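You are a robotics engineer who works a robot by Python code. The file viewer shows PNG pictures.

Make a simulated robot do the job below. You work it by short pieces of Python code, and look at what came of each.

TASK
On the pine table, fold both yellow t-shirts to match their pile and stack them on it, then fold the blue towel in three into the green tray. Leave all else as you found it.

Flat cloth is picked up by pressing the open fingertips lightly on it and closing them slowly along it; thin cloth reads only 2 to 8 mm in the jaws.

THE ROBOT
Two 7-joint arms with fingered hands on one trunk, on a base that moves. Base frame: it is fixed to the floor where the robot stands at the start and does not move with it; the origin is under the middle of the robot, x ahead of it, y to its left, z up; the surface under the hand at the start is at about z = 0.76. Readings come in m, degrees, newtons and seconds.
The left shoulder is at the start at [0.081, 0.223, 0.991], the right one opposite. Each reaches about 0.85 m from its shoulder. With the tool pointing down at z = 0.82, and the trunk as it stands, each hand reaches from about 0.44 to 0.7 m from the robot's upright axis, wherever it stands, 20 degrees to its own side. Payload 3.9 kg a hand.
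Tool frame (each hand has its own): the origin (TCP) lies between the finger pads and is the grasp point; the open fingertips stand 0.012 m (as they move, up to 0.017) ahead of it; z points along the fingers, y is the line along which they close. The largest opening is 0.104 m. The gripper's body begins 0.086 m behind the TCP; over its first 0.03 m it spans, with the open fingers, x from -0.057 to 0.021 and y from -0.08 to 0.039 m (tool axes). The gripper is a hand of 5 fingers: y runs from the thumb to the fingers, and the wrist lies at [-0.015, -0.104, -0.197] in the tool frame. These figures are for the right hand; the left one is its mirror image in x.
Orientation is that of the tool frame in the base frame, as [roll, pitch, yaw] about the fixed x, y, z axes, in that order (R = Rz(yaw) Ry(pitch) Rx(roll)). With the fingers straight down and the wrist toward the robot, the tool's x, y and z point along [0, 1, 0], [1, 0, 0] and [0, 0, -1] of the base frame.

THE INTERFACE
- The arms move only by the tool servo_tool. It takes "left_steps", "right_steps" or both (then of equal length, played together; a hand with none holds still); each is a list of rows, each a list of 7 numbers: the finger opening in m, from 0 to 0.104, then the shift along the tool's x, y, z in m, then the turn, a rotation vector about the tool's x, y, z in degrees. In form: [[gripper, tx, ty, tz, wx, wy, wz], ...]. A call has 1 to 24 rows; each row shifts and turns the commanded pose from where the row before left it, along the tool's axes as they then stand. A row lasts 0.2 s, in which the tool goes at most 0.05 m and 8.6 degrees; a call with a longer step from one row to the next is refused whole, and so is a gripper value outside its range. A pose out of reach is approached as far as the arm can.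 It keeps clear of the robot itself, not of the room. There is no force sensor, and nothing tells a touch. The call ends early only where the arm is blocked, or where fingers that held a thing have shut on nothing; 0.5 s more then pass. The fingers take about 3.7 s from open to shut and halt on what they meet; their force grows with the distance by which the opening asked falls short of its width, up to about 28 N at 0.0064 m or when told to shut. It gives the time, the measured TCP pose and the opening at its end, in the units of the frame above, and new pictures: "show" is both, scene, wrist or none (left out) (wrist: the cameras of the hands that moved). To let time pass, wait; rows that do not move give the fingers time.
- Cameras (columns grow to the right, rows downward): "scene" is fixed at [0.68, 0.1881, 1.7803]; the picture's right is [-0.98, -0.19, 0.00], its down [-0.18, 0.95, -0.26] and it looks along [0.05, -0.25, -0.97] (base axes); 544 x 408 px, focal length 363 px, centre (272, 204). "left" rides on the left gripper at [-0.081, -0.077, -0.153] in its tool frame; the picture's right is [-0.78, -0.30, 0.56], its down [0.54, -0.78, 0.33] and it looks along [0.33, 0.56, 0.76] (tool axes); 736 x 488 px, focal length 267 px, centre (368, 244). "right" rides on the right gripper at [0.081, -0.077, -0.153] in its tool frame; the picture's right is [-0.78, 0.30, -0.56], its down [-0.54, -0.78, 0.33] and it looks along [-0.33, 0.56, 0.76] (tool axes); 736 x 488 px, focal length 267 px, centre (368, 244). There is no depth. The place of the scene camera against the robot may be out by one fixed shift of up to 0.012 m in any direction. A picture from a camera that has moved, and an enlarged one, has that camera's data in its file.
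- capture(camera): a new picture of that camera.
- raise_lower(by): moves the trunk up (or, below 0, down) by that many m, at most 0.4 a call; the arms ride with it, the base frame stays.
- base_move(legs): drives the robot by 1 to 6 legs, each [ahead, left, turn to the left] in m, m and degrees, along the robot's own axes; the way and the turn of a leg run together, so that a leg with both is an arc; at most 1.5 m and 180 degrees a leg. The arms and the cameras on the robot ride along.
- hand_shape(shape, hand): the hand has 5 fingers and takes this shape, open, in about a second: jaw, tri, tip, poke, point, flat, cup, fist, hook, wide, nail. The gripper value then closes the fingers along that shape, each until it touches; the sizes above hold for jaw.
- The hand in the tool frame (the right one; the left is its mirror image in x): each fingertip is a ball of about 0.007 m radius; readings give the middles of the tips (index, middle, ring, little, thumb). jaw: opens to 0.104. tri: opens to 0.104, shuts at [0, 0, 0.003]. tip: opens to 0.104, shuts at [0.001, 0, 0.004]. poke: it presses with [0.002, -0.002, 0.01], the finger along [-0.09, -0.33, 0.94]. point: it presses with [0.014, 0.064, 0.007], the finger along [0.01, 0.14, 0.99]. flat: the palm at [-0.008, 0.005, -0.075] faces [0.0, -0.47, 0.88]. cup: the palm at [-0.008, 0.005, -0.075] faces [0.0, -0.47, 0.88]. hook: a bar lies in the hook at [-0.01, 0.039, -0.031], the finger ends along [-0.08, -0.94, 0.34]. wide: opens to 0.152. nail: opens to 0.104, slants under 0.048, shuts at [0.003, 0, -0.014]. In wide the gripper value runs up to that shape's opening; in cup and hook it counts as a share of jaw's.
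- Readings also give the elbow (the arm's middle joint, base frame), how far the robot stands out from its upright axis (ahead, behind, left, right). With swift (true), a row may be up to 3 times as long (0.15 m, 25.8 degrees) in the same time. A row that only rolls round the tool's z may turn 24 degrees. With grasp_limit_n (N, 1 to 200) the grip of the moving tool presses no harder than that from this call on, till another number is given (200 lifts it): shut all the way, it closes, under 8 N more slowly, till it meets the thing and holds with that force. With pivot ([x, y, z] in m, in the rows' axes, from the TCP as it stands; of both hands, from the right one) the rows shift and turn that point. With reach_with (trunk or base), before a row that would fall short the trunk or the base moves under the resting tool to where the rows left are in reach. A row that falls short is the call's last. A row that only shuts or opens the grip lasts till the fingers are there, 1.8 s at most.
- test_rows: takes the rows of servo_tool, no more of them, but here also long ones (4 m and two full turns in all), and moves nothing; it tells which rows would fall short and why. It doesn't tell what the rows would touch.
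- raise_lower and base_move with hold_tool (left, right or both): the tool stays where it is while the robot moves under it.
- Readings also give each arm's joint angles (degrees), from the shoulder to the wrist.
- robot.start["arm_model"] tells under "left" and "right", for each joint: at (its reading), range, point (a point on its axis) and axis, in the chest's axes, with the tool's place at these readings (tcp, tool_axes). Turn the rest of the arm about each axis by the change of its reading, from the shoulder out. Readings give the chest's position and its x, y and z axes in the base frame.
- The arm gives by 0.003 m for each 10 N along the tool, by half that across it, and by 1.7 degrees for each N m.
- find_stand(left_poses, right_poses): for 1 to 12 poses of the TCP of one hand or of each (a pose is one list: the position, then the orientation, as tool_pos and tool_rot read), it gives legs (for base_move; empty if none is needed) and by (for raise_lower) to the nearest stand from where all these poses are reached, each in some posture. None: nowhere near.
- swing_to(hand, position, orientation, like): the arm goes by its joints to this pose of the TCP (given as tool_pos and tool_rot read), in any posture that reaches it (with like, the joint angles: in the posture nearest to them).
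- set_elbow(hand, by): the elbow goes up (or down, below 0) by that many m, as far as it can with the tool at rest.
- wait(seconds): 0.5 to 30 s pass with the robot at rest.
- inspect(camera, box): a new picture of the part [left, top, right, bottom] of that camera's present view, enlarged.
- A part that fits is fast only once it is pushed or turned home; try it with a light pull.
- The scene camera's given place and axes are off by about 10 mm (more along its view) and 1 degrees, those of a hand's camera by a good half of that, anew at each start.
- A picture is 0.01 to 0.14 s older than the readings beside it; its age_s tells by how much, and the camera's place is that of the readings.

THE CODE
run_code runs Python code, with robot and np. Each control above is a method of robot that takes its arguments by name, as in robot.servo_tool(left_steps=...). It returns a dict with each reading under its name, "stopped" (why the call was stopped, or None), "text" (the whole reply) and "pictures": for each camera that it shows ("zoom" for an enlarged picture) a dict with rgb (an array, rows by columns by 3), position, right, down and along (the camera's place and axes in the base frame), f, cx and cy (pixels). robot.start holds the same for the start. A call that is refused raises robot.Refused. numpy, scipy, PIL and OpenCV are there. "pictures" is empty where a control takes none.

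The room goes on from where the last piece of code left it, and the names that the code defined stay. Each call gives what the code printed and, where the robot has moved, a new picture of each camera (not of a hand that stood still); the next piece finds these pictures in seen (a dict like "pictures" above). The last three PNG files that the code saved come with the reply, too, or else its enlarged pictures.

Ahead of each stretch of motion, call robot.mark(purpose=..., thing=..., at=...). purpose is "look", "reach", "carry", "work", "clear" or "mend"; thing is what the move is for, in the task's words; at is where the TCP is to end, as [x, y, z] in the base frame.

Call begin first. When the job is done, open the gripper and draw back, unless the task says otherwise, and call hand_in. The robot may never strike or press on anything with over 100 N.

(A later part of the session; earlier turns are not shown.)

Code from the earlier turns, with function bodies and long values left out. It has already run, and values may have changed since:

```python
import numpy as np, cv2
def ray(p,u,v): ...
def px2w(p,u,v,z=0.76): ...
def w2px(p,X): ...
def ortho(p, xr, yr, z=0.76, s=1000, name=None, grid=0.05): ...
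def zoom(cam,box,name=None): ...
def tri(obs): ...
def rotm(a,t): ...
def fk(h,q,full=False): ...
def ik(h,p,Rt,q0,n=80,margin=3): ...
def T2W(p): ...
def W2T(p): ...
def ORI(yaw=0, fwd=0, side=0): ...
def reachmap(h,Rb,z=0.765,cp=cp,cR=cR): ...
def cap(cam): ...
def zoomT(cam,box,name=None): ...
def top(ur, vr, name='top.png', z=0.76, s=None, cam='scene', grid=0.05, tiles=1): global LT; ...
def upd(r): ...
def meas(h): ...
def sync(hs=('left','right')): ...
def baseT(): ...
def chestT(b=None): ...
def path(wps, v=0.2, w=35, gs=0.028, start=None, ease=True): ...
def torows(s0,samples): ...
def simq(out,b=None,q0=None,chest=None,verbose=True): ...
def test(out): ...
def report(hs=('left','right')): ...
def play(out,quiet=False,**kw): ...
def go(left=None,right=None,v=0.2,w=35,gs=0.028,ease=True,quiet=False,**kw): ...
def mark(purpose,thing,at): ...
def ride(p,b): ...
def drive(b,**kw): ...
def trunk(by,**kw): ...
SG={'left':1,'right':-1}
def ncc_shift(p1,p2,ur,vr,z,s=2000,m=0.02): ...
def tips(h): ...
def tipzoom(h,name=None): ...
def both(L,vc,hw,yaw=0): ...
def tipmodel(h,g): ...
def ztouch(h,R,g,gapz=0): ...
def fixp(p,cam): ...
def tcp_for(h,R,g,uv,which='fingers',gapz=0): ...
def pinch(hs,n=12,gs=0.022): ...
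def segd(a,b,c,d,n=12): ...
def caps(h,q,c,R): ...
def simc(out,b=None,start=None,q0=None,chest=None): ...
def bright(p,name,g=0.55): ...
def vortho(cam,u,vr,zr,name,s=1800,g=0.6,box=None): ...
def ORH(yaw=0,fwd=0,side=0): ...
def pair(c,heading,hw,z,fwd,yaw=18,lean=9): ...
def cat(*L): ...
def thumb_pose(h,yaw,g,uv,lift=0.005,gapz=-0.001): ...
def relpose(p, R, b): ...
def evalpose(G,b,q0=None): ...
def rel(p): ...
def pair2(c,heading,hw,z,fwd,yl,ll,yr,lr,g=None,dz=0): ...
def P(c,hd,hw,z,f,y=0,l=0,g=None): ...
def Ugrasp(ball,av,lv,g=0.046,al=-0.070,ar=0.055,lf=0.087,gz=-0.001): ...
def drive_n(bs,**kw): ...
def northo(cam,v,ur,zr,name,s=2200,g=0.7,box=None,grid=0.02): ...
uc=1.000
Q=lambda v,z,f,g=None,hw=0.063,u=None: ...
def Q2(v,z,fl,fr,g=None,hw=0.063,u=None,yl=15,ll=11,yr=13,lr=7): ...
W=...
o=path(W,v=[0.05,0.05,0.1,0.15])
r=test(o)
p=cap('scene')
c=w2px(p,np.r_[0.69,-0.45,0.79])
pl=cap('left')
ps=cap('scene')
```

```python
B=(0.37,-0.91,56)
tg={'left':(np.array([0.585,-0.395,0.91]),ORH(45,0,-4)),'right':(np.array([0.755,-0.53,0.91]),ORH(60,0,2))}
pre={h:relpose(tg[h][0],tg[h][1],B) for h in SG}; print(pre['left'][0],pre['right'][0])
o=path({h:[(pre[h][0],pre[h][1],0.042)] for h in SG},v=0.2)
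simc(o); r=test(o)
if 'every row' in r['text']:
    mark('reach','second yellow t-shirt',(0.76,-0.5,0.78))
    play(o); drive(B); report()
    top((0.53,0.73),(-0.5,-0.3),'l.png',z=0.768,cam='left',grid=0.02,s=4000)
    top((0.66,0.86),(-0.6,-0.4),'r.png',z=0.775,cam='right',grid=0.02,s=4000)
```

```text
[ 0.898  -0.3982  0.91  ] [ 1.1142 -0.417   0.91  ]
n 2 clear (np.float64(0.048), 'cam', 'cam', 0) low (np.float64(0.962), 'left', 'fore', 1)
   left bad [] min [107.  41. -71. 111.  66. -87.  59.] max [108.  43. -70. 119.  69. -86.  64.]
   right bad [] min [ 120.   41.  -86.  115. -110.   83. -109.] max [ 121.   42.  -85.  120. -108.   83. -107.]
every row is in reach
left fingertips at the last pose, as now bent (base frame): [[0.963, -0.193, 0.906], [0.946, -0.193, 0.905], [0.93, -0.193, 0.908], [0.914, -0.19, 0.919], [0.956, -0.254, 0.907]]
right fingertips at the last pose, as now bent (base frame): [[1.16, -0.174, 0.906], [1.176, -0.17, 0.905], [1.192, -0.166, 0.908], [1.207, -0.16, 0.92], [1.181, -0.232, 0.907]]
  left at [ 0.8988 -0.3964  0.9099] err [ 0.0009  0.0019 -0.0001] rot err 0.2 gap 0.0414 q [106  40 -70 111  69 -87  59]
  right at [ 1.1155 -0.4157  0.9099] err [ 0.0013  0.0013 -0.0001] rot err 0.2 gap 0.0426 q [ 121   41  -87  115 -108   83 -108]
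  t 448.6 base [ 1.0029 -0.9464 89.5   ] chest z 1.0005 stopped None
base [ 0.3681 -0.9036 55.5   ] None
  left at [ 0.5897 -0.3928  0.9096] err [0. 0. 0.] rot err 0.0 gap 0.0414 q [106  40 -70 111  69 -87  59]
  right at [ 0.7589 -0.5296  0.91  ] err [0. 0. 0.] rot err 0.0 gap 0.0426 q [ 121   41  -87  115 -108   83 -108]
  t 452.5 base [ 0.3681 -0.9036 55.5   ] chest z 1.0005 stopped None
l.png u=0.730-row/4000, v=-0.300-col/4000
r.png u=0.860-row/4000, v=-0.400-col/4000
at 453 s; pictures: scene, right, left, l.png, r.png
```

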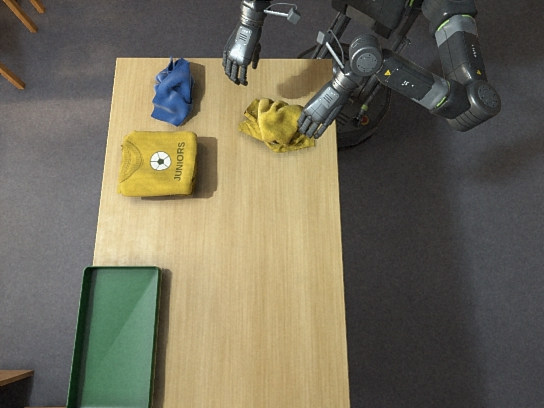

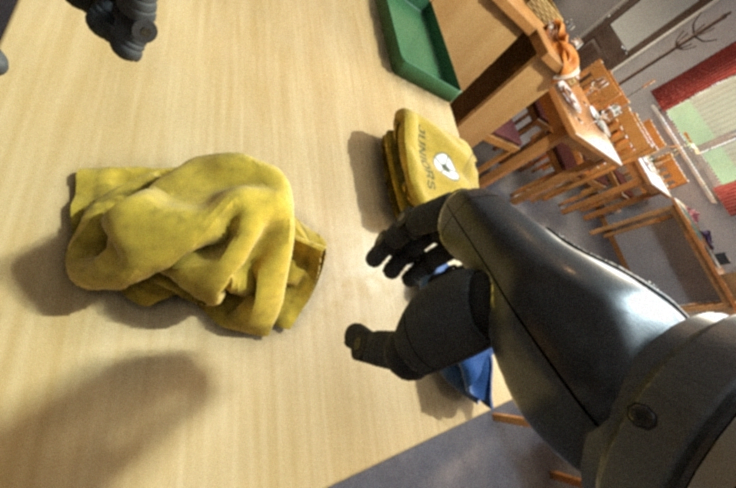

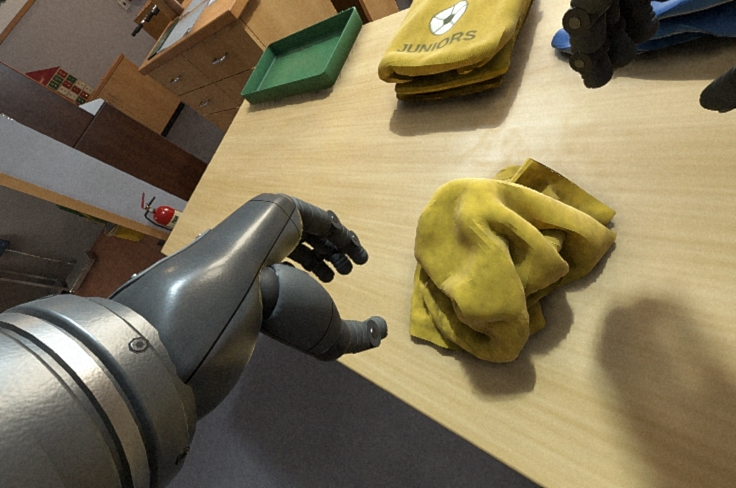

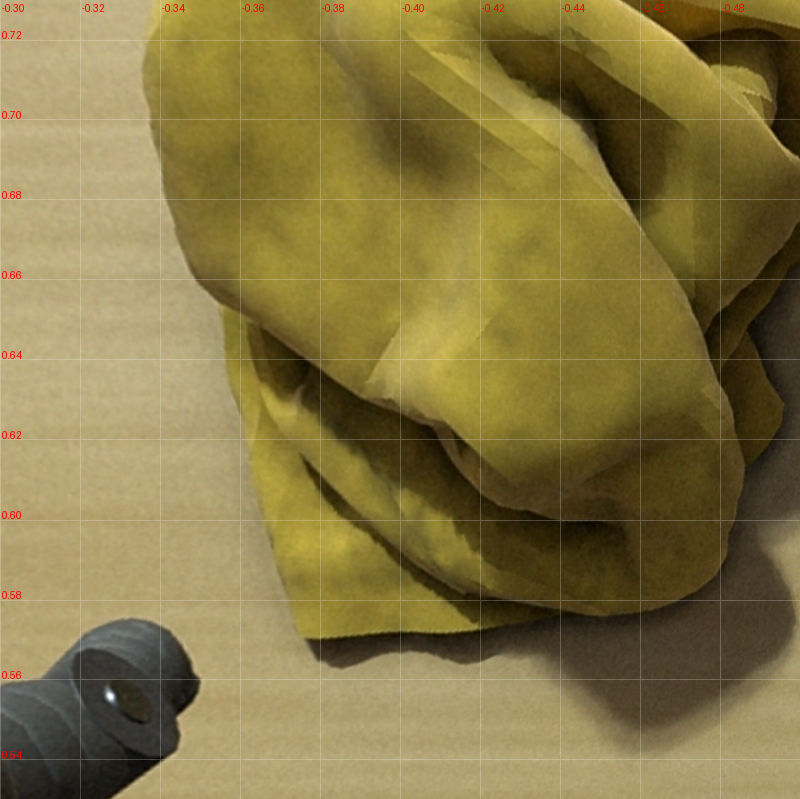

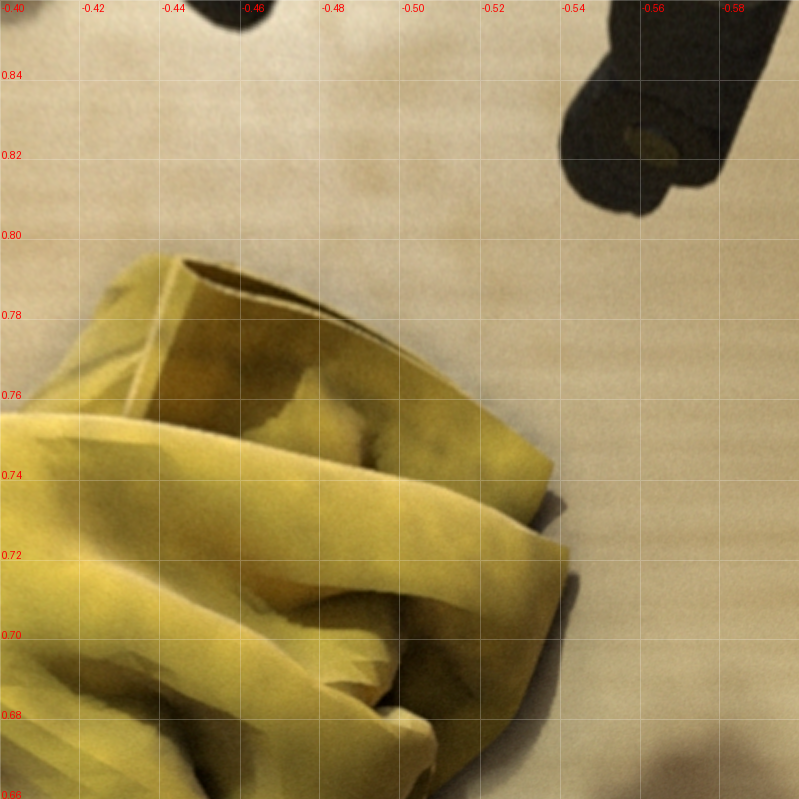

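```python
pl=zoomT('left',[385,140,645,380]); pr=zoomT('right',[50,135,350,350]); ps=zoomT('scene',[230,90,326,162])
bright(pl,'l.png'); bright(pr,'r.png'); bright(ps,'s.png')
print(pl['rgb'].shape,pr['rgb'].shape,ps['rgb'].shape)
```

```text
(488, 736, 3) (488, 736, 3) (408, 544, 3)
at 453 s; pictures: l.png, r.png, s.png
```

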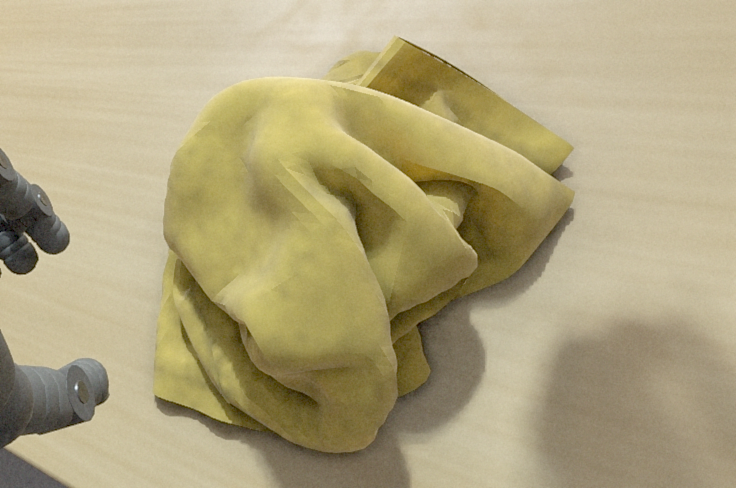

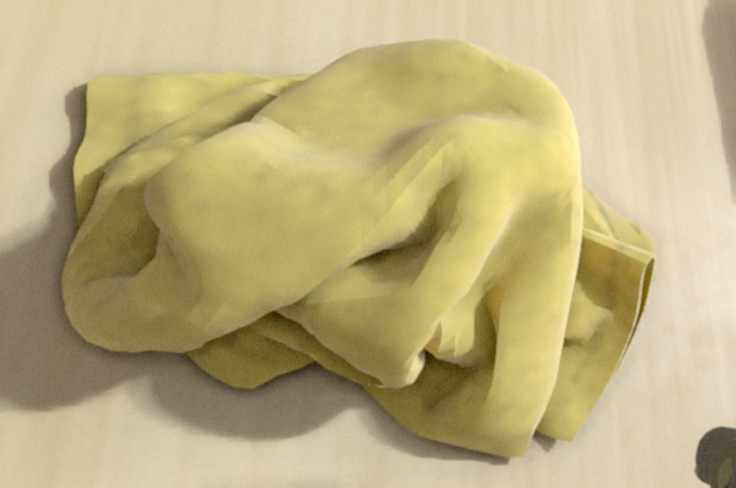

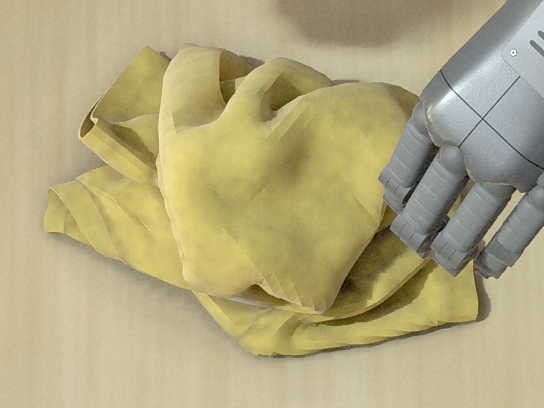

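```python
F={'Btop':((396,37),(655,258),(79,137)),'Blow':((573,148),(572,440),(147,46)),'H1':((575,194),(524,456),(181,44)),'A':((154,397),(88,78),(478,320)),'Broot':((357,84),(583,232),(157,186))}
for n,(x,y,z_) in F.items():
    X,e=tri([(pl,*x),(pr,*y),(ps,*z_)]); X2,e2=tri([(pl,*x),(pr,*y)]); print(n,X.round(3),np.round(e,4),X2.round(3))
```

```text
Btop [ 0.78  -0.457  0.81 ] [0.0063 0.0024 0.0055] [ 0.791 -0.449  0.787]
Blow [ 0.748 -0.534  0.77 ] [0.0067 0.0035 0.0048] [ 0.756 -0.533  0.746]
H1 [ 0.728 -0.539  0.765] [0.0068 0.0037 0.0058] [ 0.733 -0.538  0.743]
A [ 0.569 -0.378  0.768] [0.0019 0.0052 0.0043] [ 0.568 -0.382  0.776]
Broot [ 0.747 -0.441  0.802] [0.0056 0.004  0.005 ] [ 0.747 -0.443  0.807]
at 453 s; pictures: none, as the robot has not moved
```

```python
Rl=ORH(47,2,0); Rr=ORH(68,1.5,2)
G={'left':(tcp_for('left',Rl,0.032,(0.594,-0.393),'mid',-0.002),Rl,0.032),'right':(tcp_for('right',Rr,0.04,(0.755,-0.495),'mid',-0.002),Rr,0.04)}
for h in SG: print((tipmodel(h,G[h][2])@G[h][1].T+G[h][0]).round(3).tolist())
o=path({'left':[(G['left'][0]+[-0.012,0.008,0.06],Rl,0.032),(G['left'][0]+[-0.007,0.005,0.018],Rl,0.032),G['left']],'right':[(G['right'][0]+[0.01,-0.004,0.06],Rr,0.04),(G['right'][0]+[0.004,-0.002,0.018],Rr,0.04),G['right']]},v=[0.15,0.08,0.05])
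simc(o); r=test(o)
if 'every row' in r['text']:
    play(o)
    tipzoom('left','l.png'); tipzoom('right','r.png'); bright(zoomT('scene',[220,80,340,170]),'s.png')
```

```text
[[0.615, -0.38, 0.767], [0.602, -0.368, 0.767], [0.591, -0.356, 0.771], [0.58, -0.346, 0.783], [0.578, -0.41, 0.766]]
[[0.76, -0.467, 0.767], [0.775, -0.473, 0.766], [0.791, -0.479, 0.77], [0.805, -0.484, 0.782], [0.744, -0.521, 0.767]]
n 9 clear (np.float64(0.023), 'cam', 'cam', 8) low (np.float64(0.866), 'left', 'wrist', 8)
   left bad [] min [ 93.  40. -81. 112.  47. -86.  60.] max [105.  42. -72. 116.  66. -79.  68.]
   right bad [] min [ 105.   39.  -95.  112. -127.   67. -114.] max [ 119.   41.  -88.  114. -110.   80. -110.]
every row is in reach
left fingertips at the last pose, as now bent (base frame): [[0.677, -0.256, 0.768], [0.663, -0.247, 0.768], [0.65, -0.238, 0.772], [0.637, -0.229, 0.784], [0.642, -0.301, 0.767]]
right fingertips at the last pose, as now bent (base frame): [[0.834, -0.317, 0.767], [0.85, -0.321, 0.767], [0.866, -0.323, 0.769], [0.882, -0.324, 0.782], [0.828, -0.374, 0.767]]
  left at [ 0.5949 -0.3931  0.7721] err [ 0.0009 -0.0001  0.0018] rot err 0.1 gap 0.0285 q [ 92  40 -80 116  47 -80  68]
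  right at [ 0.7551 -0.495   0.7732] err [ 0.0001 -0.      0.0027] rot err 0.2 gap 0.0413 q [ 104   39  -94  113 -127   68 -110]
  t 454.8 base [ 0.3681 -0.9036 55.5   ] chest z 1.0015 stopped None
at 455 s; pictures: scene, right, left, l.png, r.png, s.png
```

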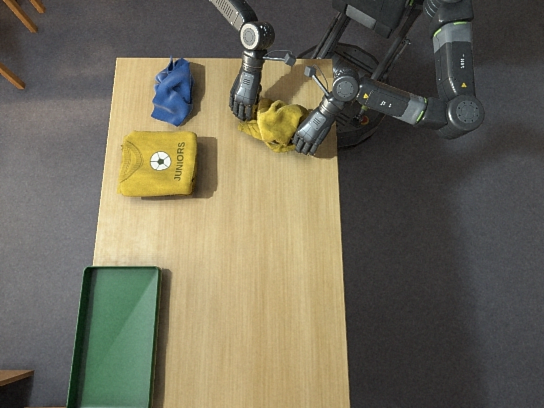

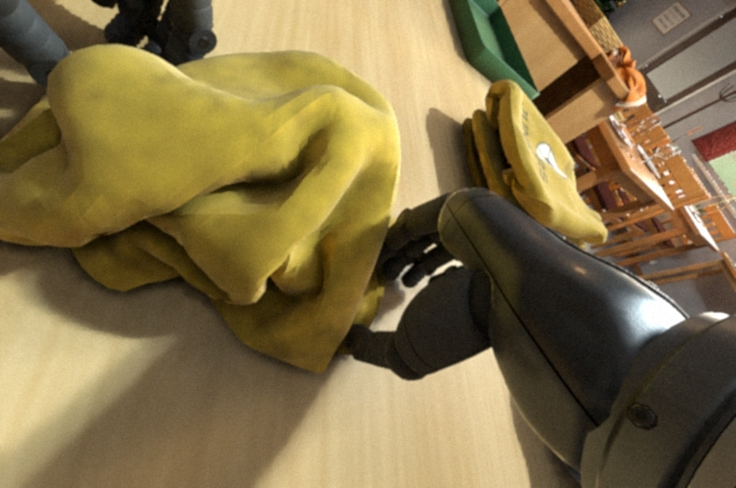

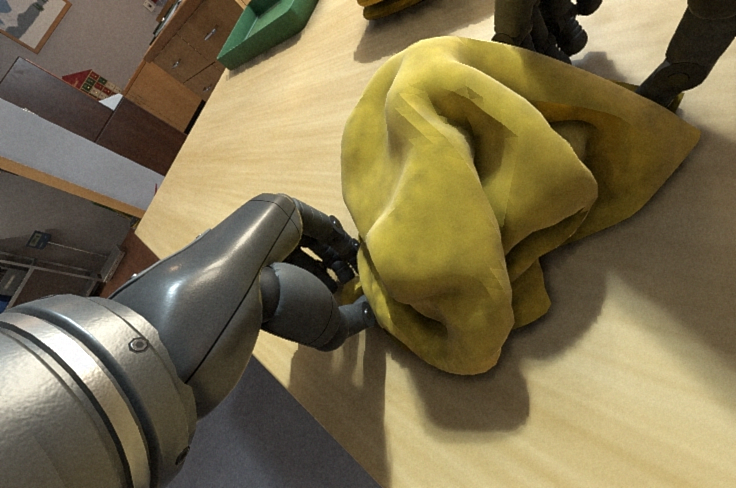

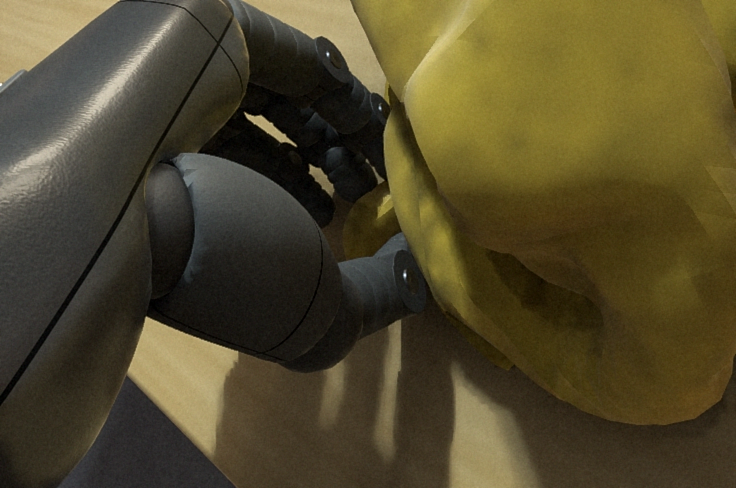

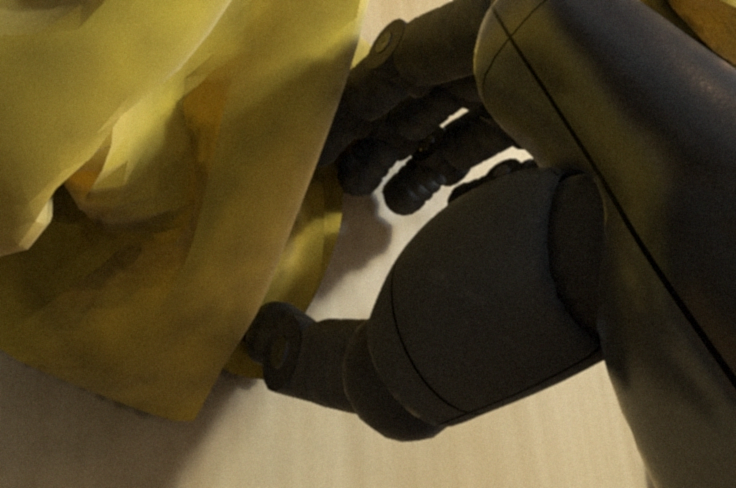

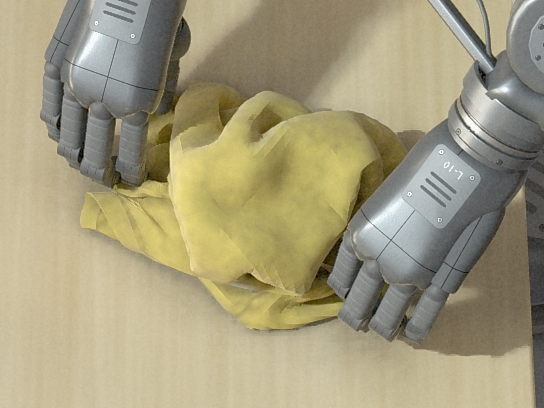

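```python
pinch(['left','right'],n=12)
tipzoom('left','l.png'); tipzoom('right','r.png')
```

```text
left at [ 0.5945 -0.3929  0.7723] err [0.0005 0.0001 0.002 ] rot err 0.2 gap 0.0131 q [ 92  40 -80 116  46 -80  68]
  right at [ 0.7548 -0.4947  0.7715] err [-0.0002  0.0003  0.001 ] rot err 0.1 gap 0.0128 q [ 104   39  -94  113 -127   68 -110]
  t 458.8 base [ 0.3681 -0.9036 55.5   ] chest z 1.0013 stopped None
[[-0.0049, 0.0121, 0.0027], [0.0107, 0.0123, 0.0032], [-0.0013, -0.0044, -0.0004]]
[[0.005, 0.0117, 0.0031], [-0.011, 0.0108, 0.0022], [0.0013, -0.0039, -0.0001]]
at 459 s; pictures: scene, right, left, l.png, r.png
```

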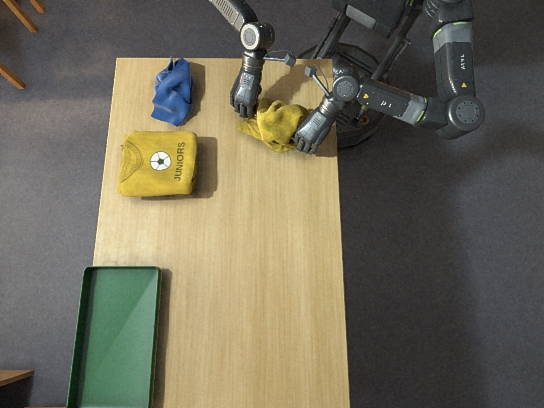

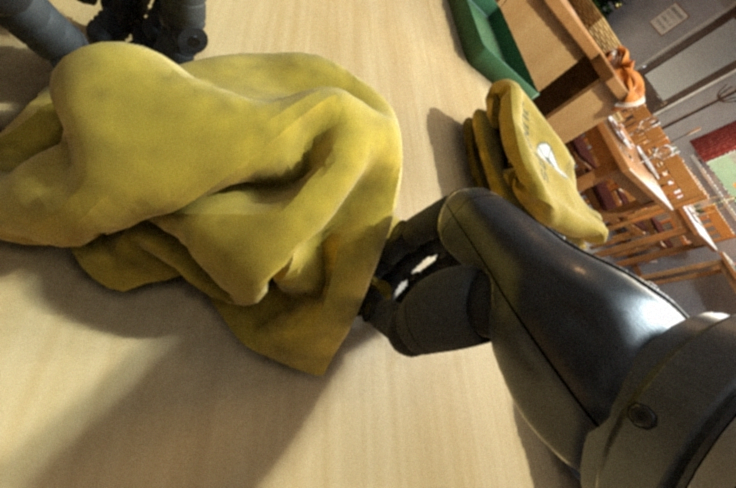

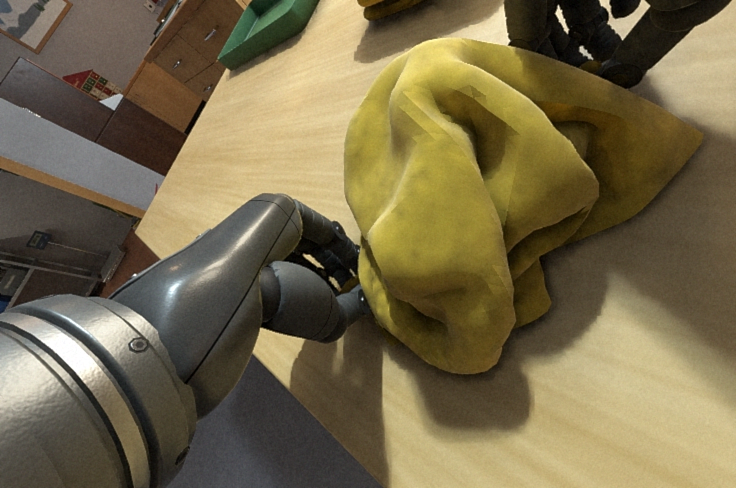

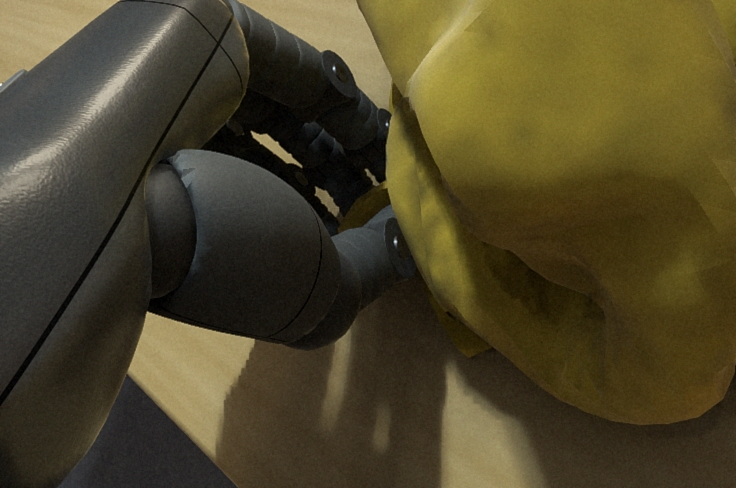

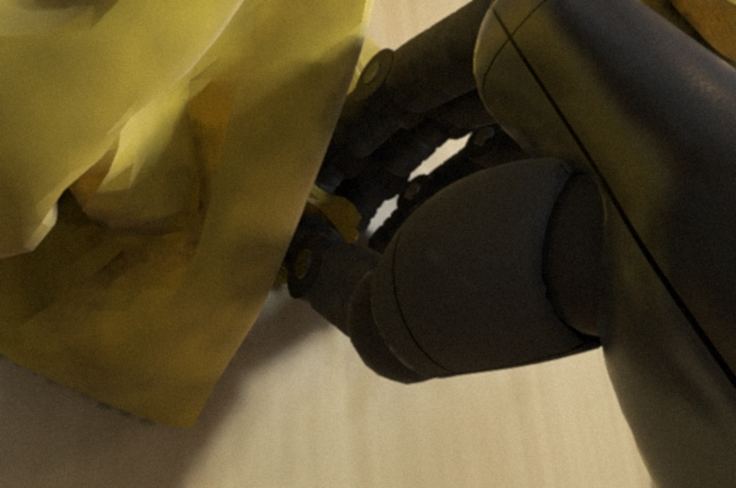

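```python
W=cat(P((0.675,-0.44),57,0.108,0.85,3,10,1),P((0.68,-0.43),56,0.135,1.02,10,8,0),P((0.69,-0.42),56,0.17,1.22,22,4,0))
o=path(W,v=[0.1,0.18,0.2])
simc(o); r=test(o)
if 'every row' in r['text']:
    mark('work','second yellow t-shirt',(0.69,-0.42,1.22))
    play(o)
    bright(zoomT('scene',[170,0,390,165]),'s.png')
```

```text
n 15 clear (np.float64(0.024), 'cam', 'cam', 0) low (np.float64(0.873), 'right', 'wrist', 0)
   left bad [] min [ 93.  33. -80.  83.  47. -97.  40.] max [135.  42. -62. 116.  68. -79.  67.]
   right bad [] min [ 105.   34.  -94.   82. -127.   68. -137.] max [ 144.   41.  -76.  113. -104.   88. -110.]
every row is in reach
left fingertips at the last pose, as now bent (base frame): [[0.611, -0.21, 1.222], [0.596, -0.202, 1.223], [0.58, -0.198, 1.225], [0.566, -0.194, 1.237], [0.599, -0.222, 1.219]]
right fingertips at the last pose, as now bent (base frame): [[0.912, -0.339, 1.222], [0.927, -0.345, 1.222], [0.941, -0.353, 1.223], [0.955, -0.361, 1.236], [0.91, -0.355, 1.218]]
  left at [ 0.5489 -0.3263  1.2208] err [-0.0002 -0.0013  0.0008] rot err 0.1 gap 0.0091 q [136  34 -62  84  67 -97  40]
  right at [ 0.8309 -0.5152  1.2196] err [-0.     -0.0002 -0.0004] rot err 0.2 gap 0.0114 q [ 144   34  -76   83 -104   89 -137]
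  t 463.0 base [ 0.3681 -0.9036 55.5   ] chest z 1.0009 stopped None
at 463 s; pictures: scene, right, left, s.png
```

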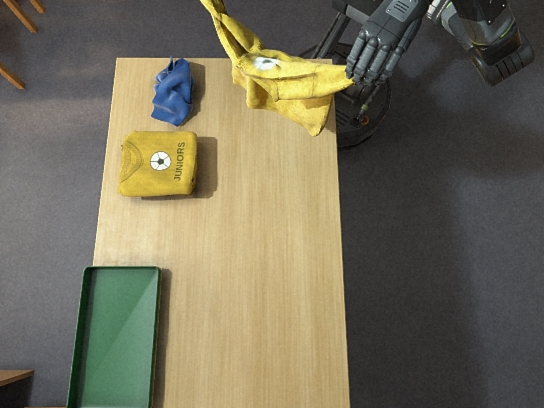

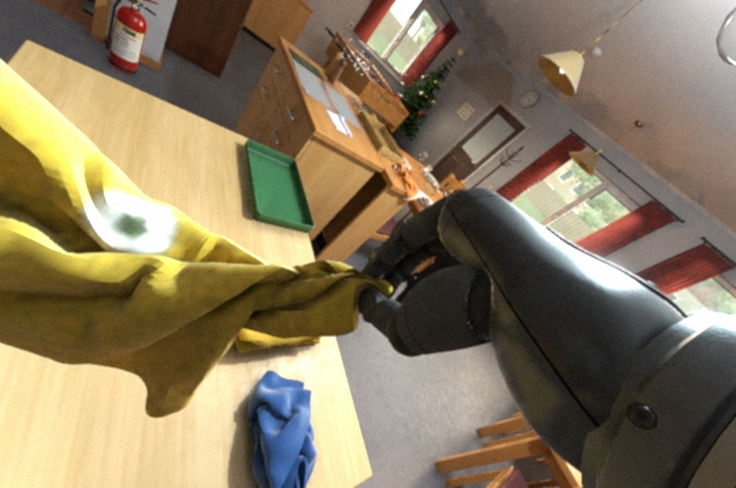

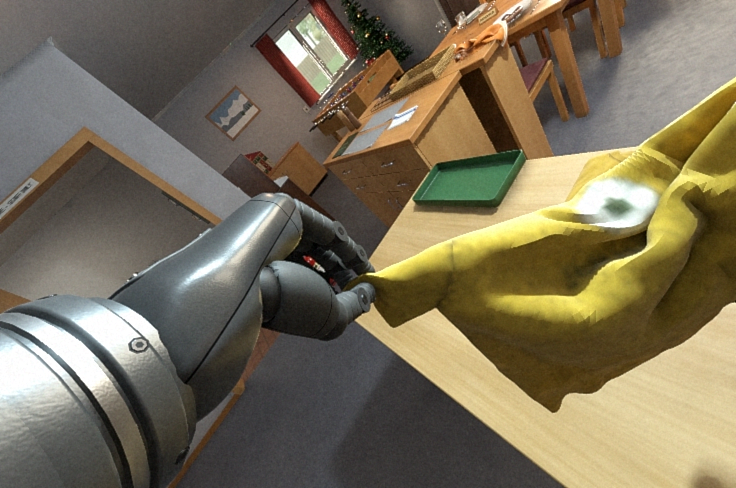

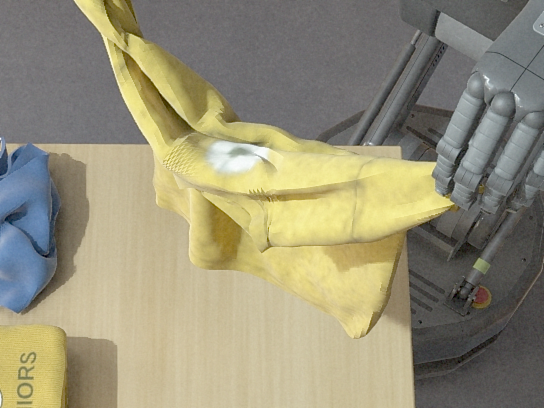

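```python
mark('carry','second yellow t-shirt',(0.6,0.07,1.22))
drive_n([(0.16,-0.72,36),(0.04,0.07,0)]); report()
p=cap('scene'); c=w2px(p,np.r_[0.62,0.07,1.0]); bright(zoomT('scene',[c[0]-110,c[1]-150,c[0]+110,min(408,c[1]+130)]),'s.png')
vortho('left',0.62,(-0.2,0.35),(0.75,1.28),'l.png',s=1400); vortho('right',0.62,(-0.2,0.35),(0.75,1.28),'r.png',s=1400)
```

```text
base [ 0.0447  0.0645 -0.9   ] None
  left at [0.6239 0.2298 1.2212] err [0. 0. 0.] rot err 0.0 gap 0.009 q [136  34 -62  84  67 -97  40]
  right at [ 0.6217 -0.11    1.2201] err [0. 0. 0.] rot err 0.0 gap 0.011 q [ 144   34  -76   83 -104   89 -137]
  t 469.2 base [ 0.0447  0.0645 -0.9   ] chest z 1.001 stopped None
at 470 s; pictures: scene, right, left, s.png, l.png, r.png
```

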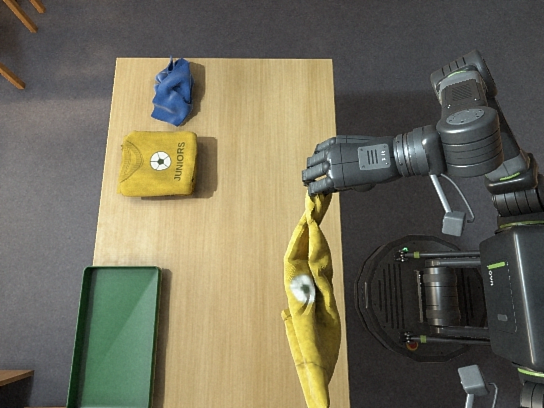

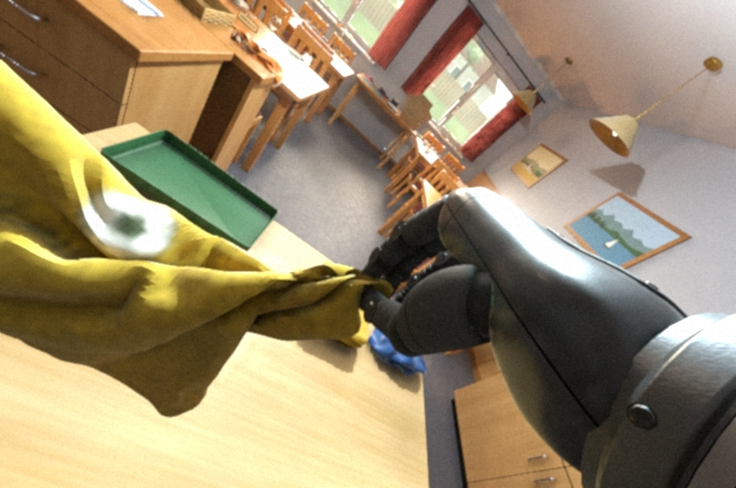

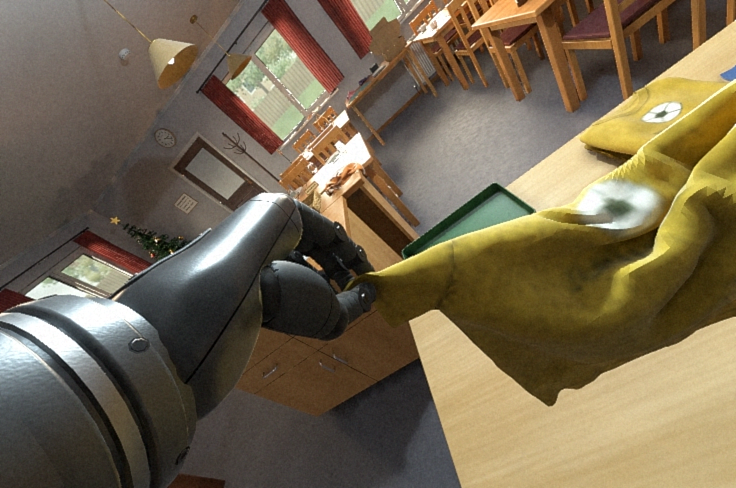

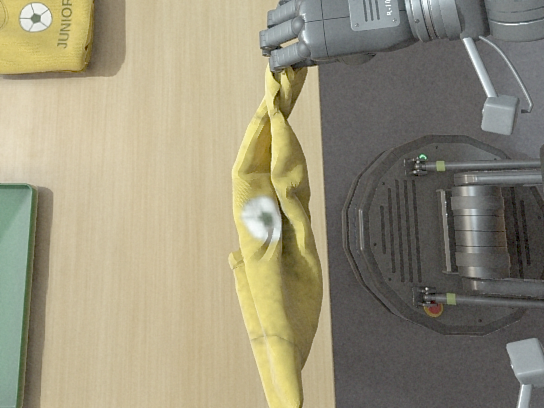

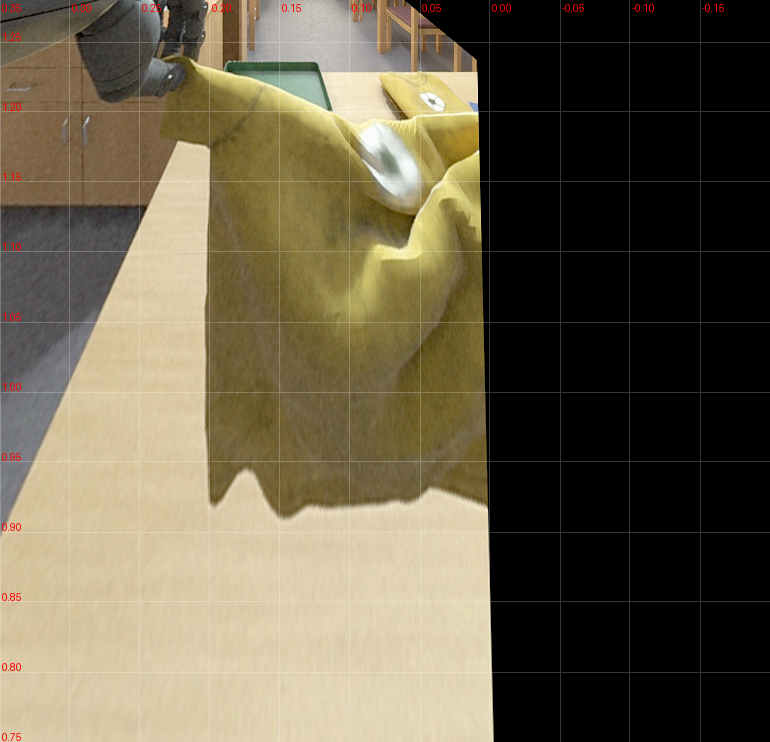

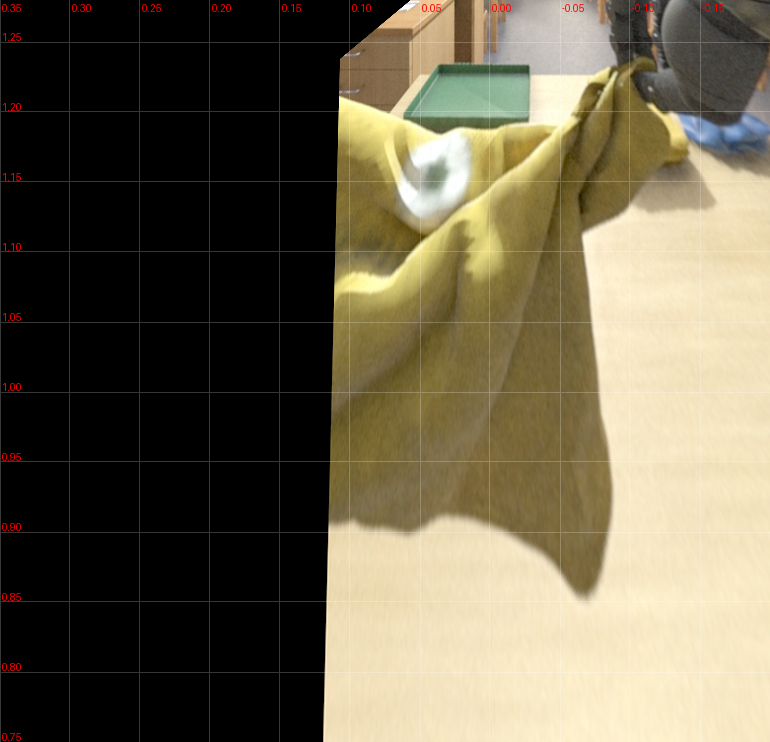

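```python
vc=0.06
W=cat(P((0.50,vc),0,0.185,1.17,14,2,0),P((0.468,vc),0,0.195,1.05,6,0,0))
o=path(W,v=0.15)
simc(o); r=test(o)
if 'every row' in r['text']:
    mark('work','second yellow t-shirt',(0.468,vc,1.05))
    play(o)
    p=cap('scene'); c=w2px(p,np.r_[0.47,0.06,1.0]); bright(zoomT('scene',[c[0]-110,c[1]-130,c[0]+110,min(408,c[1]+130)]),'s.png')
    vortho('left',0.47,(-0.2,0.35),(0.6,1.12),'l.png',s=1400); vortho('right',0.47,(-0.2,0.35),(0.6,1.12),'r.png',s=1400)
```

```text
n 10 clear (np.float64(0.148), 'cam', 'cam', 0) low (np.float64(1.038), 'left', 'fore', 9)
   left bad [] min [ 127.   35.  -61.   86.   69. -112.   41.] max [ 137.   53.  -57.  125.   88. -100.   70.]
   right bad [] min [ 139.   35.  -76.   85. -103.   91. -136.] max [ 147.   54.  -72.  124.  -88.  102. -112.]
every row is in reach
left fingertips at the last pose, as now bent (base frame): [[0.427, 0.334, 1.047], [0.421, 0.351, 1.047], [0.415, 0.366, 1.05], [0.413, 0.381, 1.062], [0.41, 0.336, 1.049]]
right fingertips at the last pose, as now bent (base frame): [[0.495, -0.037, 1.048], [0.498, -0.054, 1.048], [0.498, -0.07, 1.05], [0.502, -0.086, 1.063], [0.481, -0.046, 1.049]]
  left at [0.4679 0.256  1.0494] err [-0.0001  0.001  -0.0006] rot err 0.3 gap 0.009 q [ 140   56  -75  126   92 -101   70]
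  right at [ 0.468  -0.1342  1.0502] err [0.     0.0008 0.0002] rot err 0.3 gap 0.0096 q [ 139   54  -74  124  -89  100 -111]
  t 473.8 base [ 0.0448  0.0645 -0.9   ] chest z 1.0007 stopped None
at 474 s; pictures: scene, right, left, s.png, l.png, r.png
```

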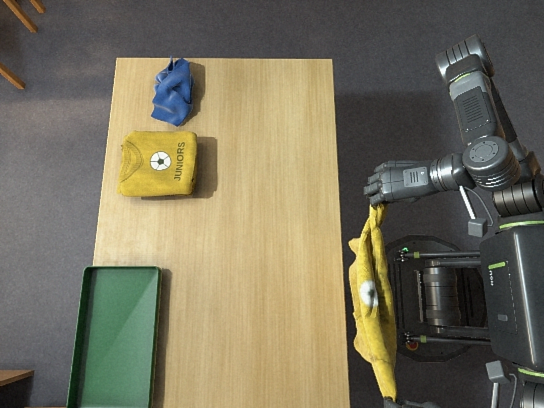

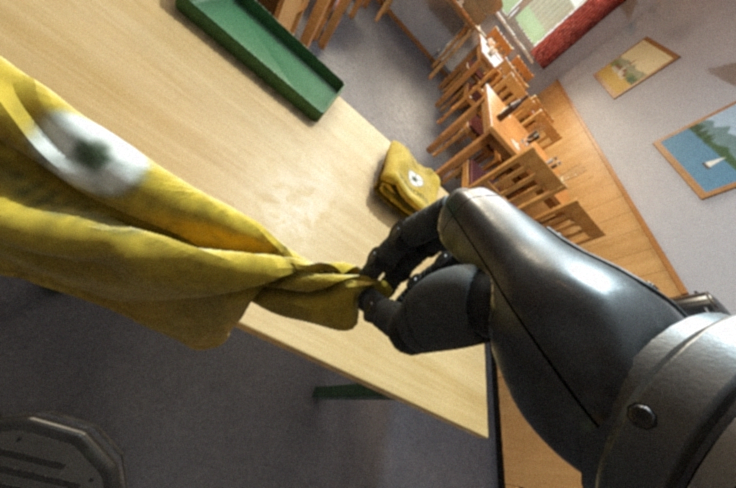

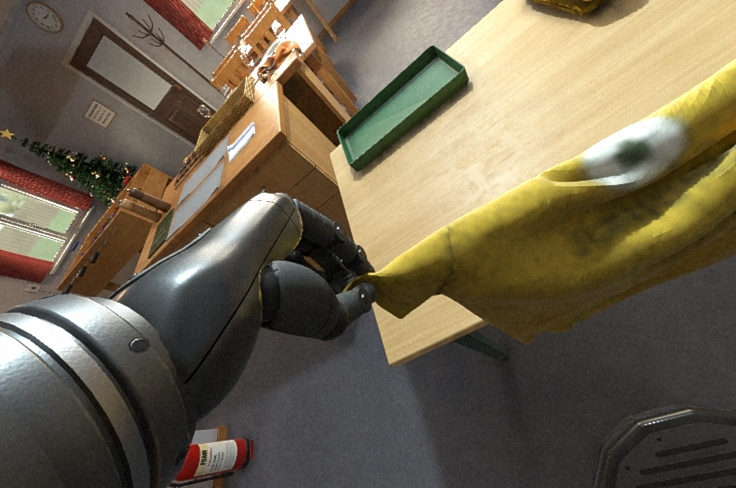

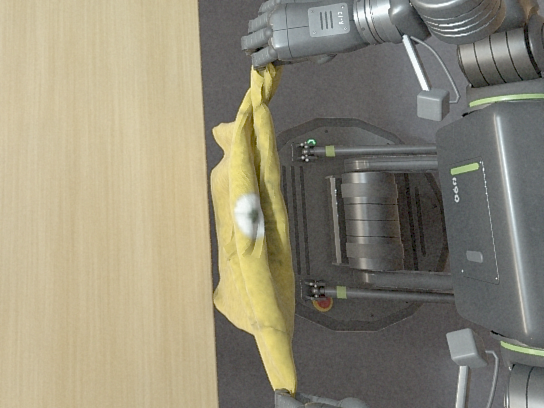

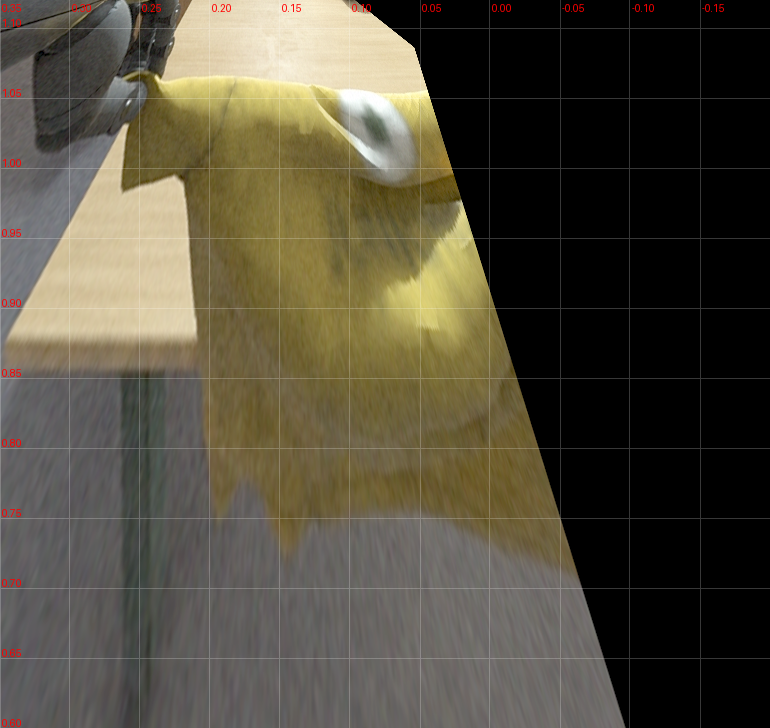

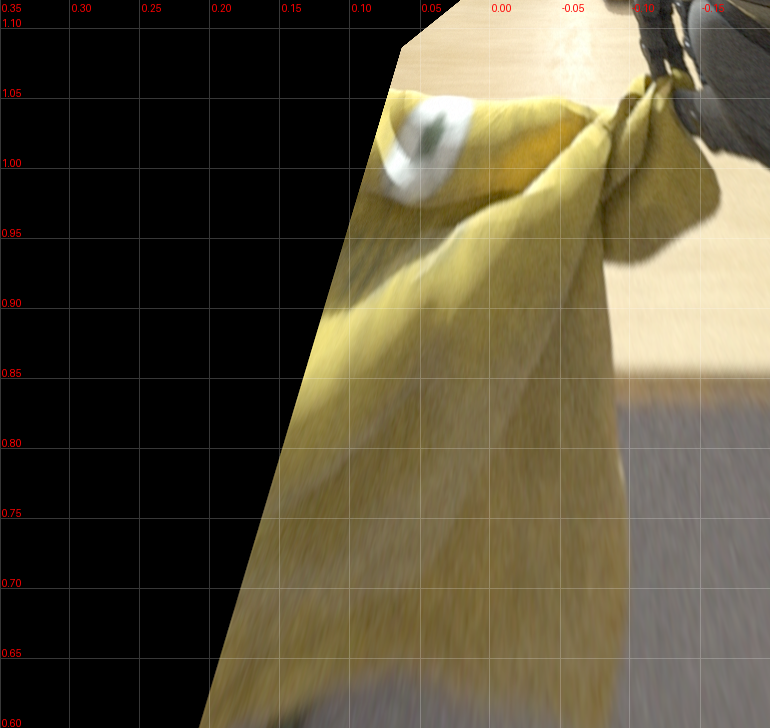

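```python
hw=0.197
o=path(both([(0.468,0.905,-4,None),(0.54,0.865,-2,None),(0.70,0.84,6,None),(0.815,0.80,14,None)],vc,hw),v=0.14)
simc(o); r=test(o)
if 'every row' in r['text']:
    mark('work','second yellow t-shirt',(0.815,vc,0.80))
    play(o)
    top((0.42,0.92),(-0.24,0.35),'top.png',z=0.77,tiles=2)
```

```text
n 20 clear (np.float64(0.185), 'cam', 'cam', 0) low (np.float64(0.876), 'left', 'wrist', 19)
   left bad [] min [104.  33. -94.  70.  52. -99.  54.] max [138.  61. -76. 136.  91. -49.  75.]
   right bad [] min [ 103.   30.  -92.   67. -128.   49. -128.] max [ 137.   59.  -75.  134.  -90.   98. -106.]
every row is in reach
left fingertips at the last pose, as now bent (base frame): [[0.767, 0.4, 0.798], [0.762, 0.417, 0.799], [0.755, 0.432, 0.801], [0.752, 0.447, 0.813], [0.75, 0.402, 0.799]]
right fingertips at the last pose, as now bent (base frame): [[0.837, 0.027, 0.8], [0.84, 0.009, 0.8], [0.839, -0.008, 0.801], [0.841, -0.024, 0.814], [0.822, 0.018, 0.799]]
  left at [0.8157 0.257  0.8001] err [0.0007 0.     0.0001] rot err 0.1 gap 0.009 q [104  34 -93  71  51 -50  54]
  right at [ 0.8158 -0.1356  0.8011] err [0.0008 0.0014 0.0011] rot err 0.2 gap 0.0094 q [ 104   30  -93   68 -128   49 -128]
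  t 480.0 base [ 0.0448  0.0645 -0.9   ] chest z 1.0009 stopped None
top.png u=0.920-row/1864, v=0.350-col/1864
at 480 s; pictures: scene, right, left, top.png
```

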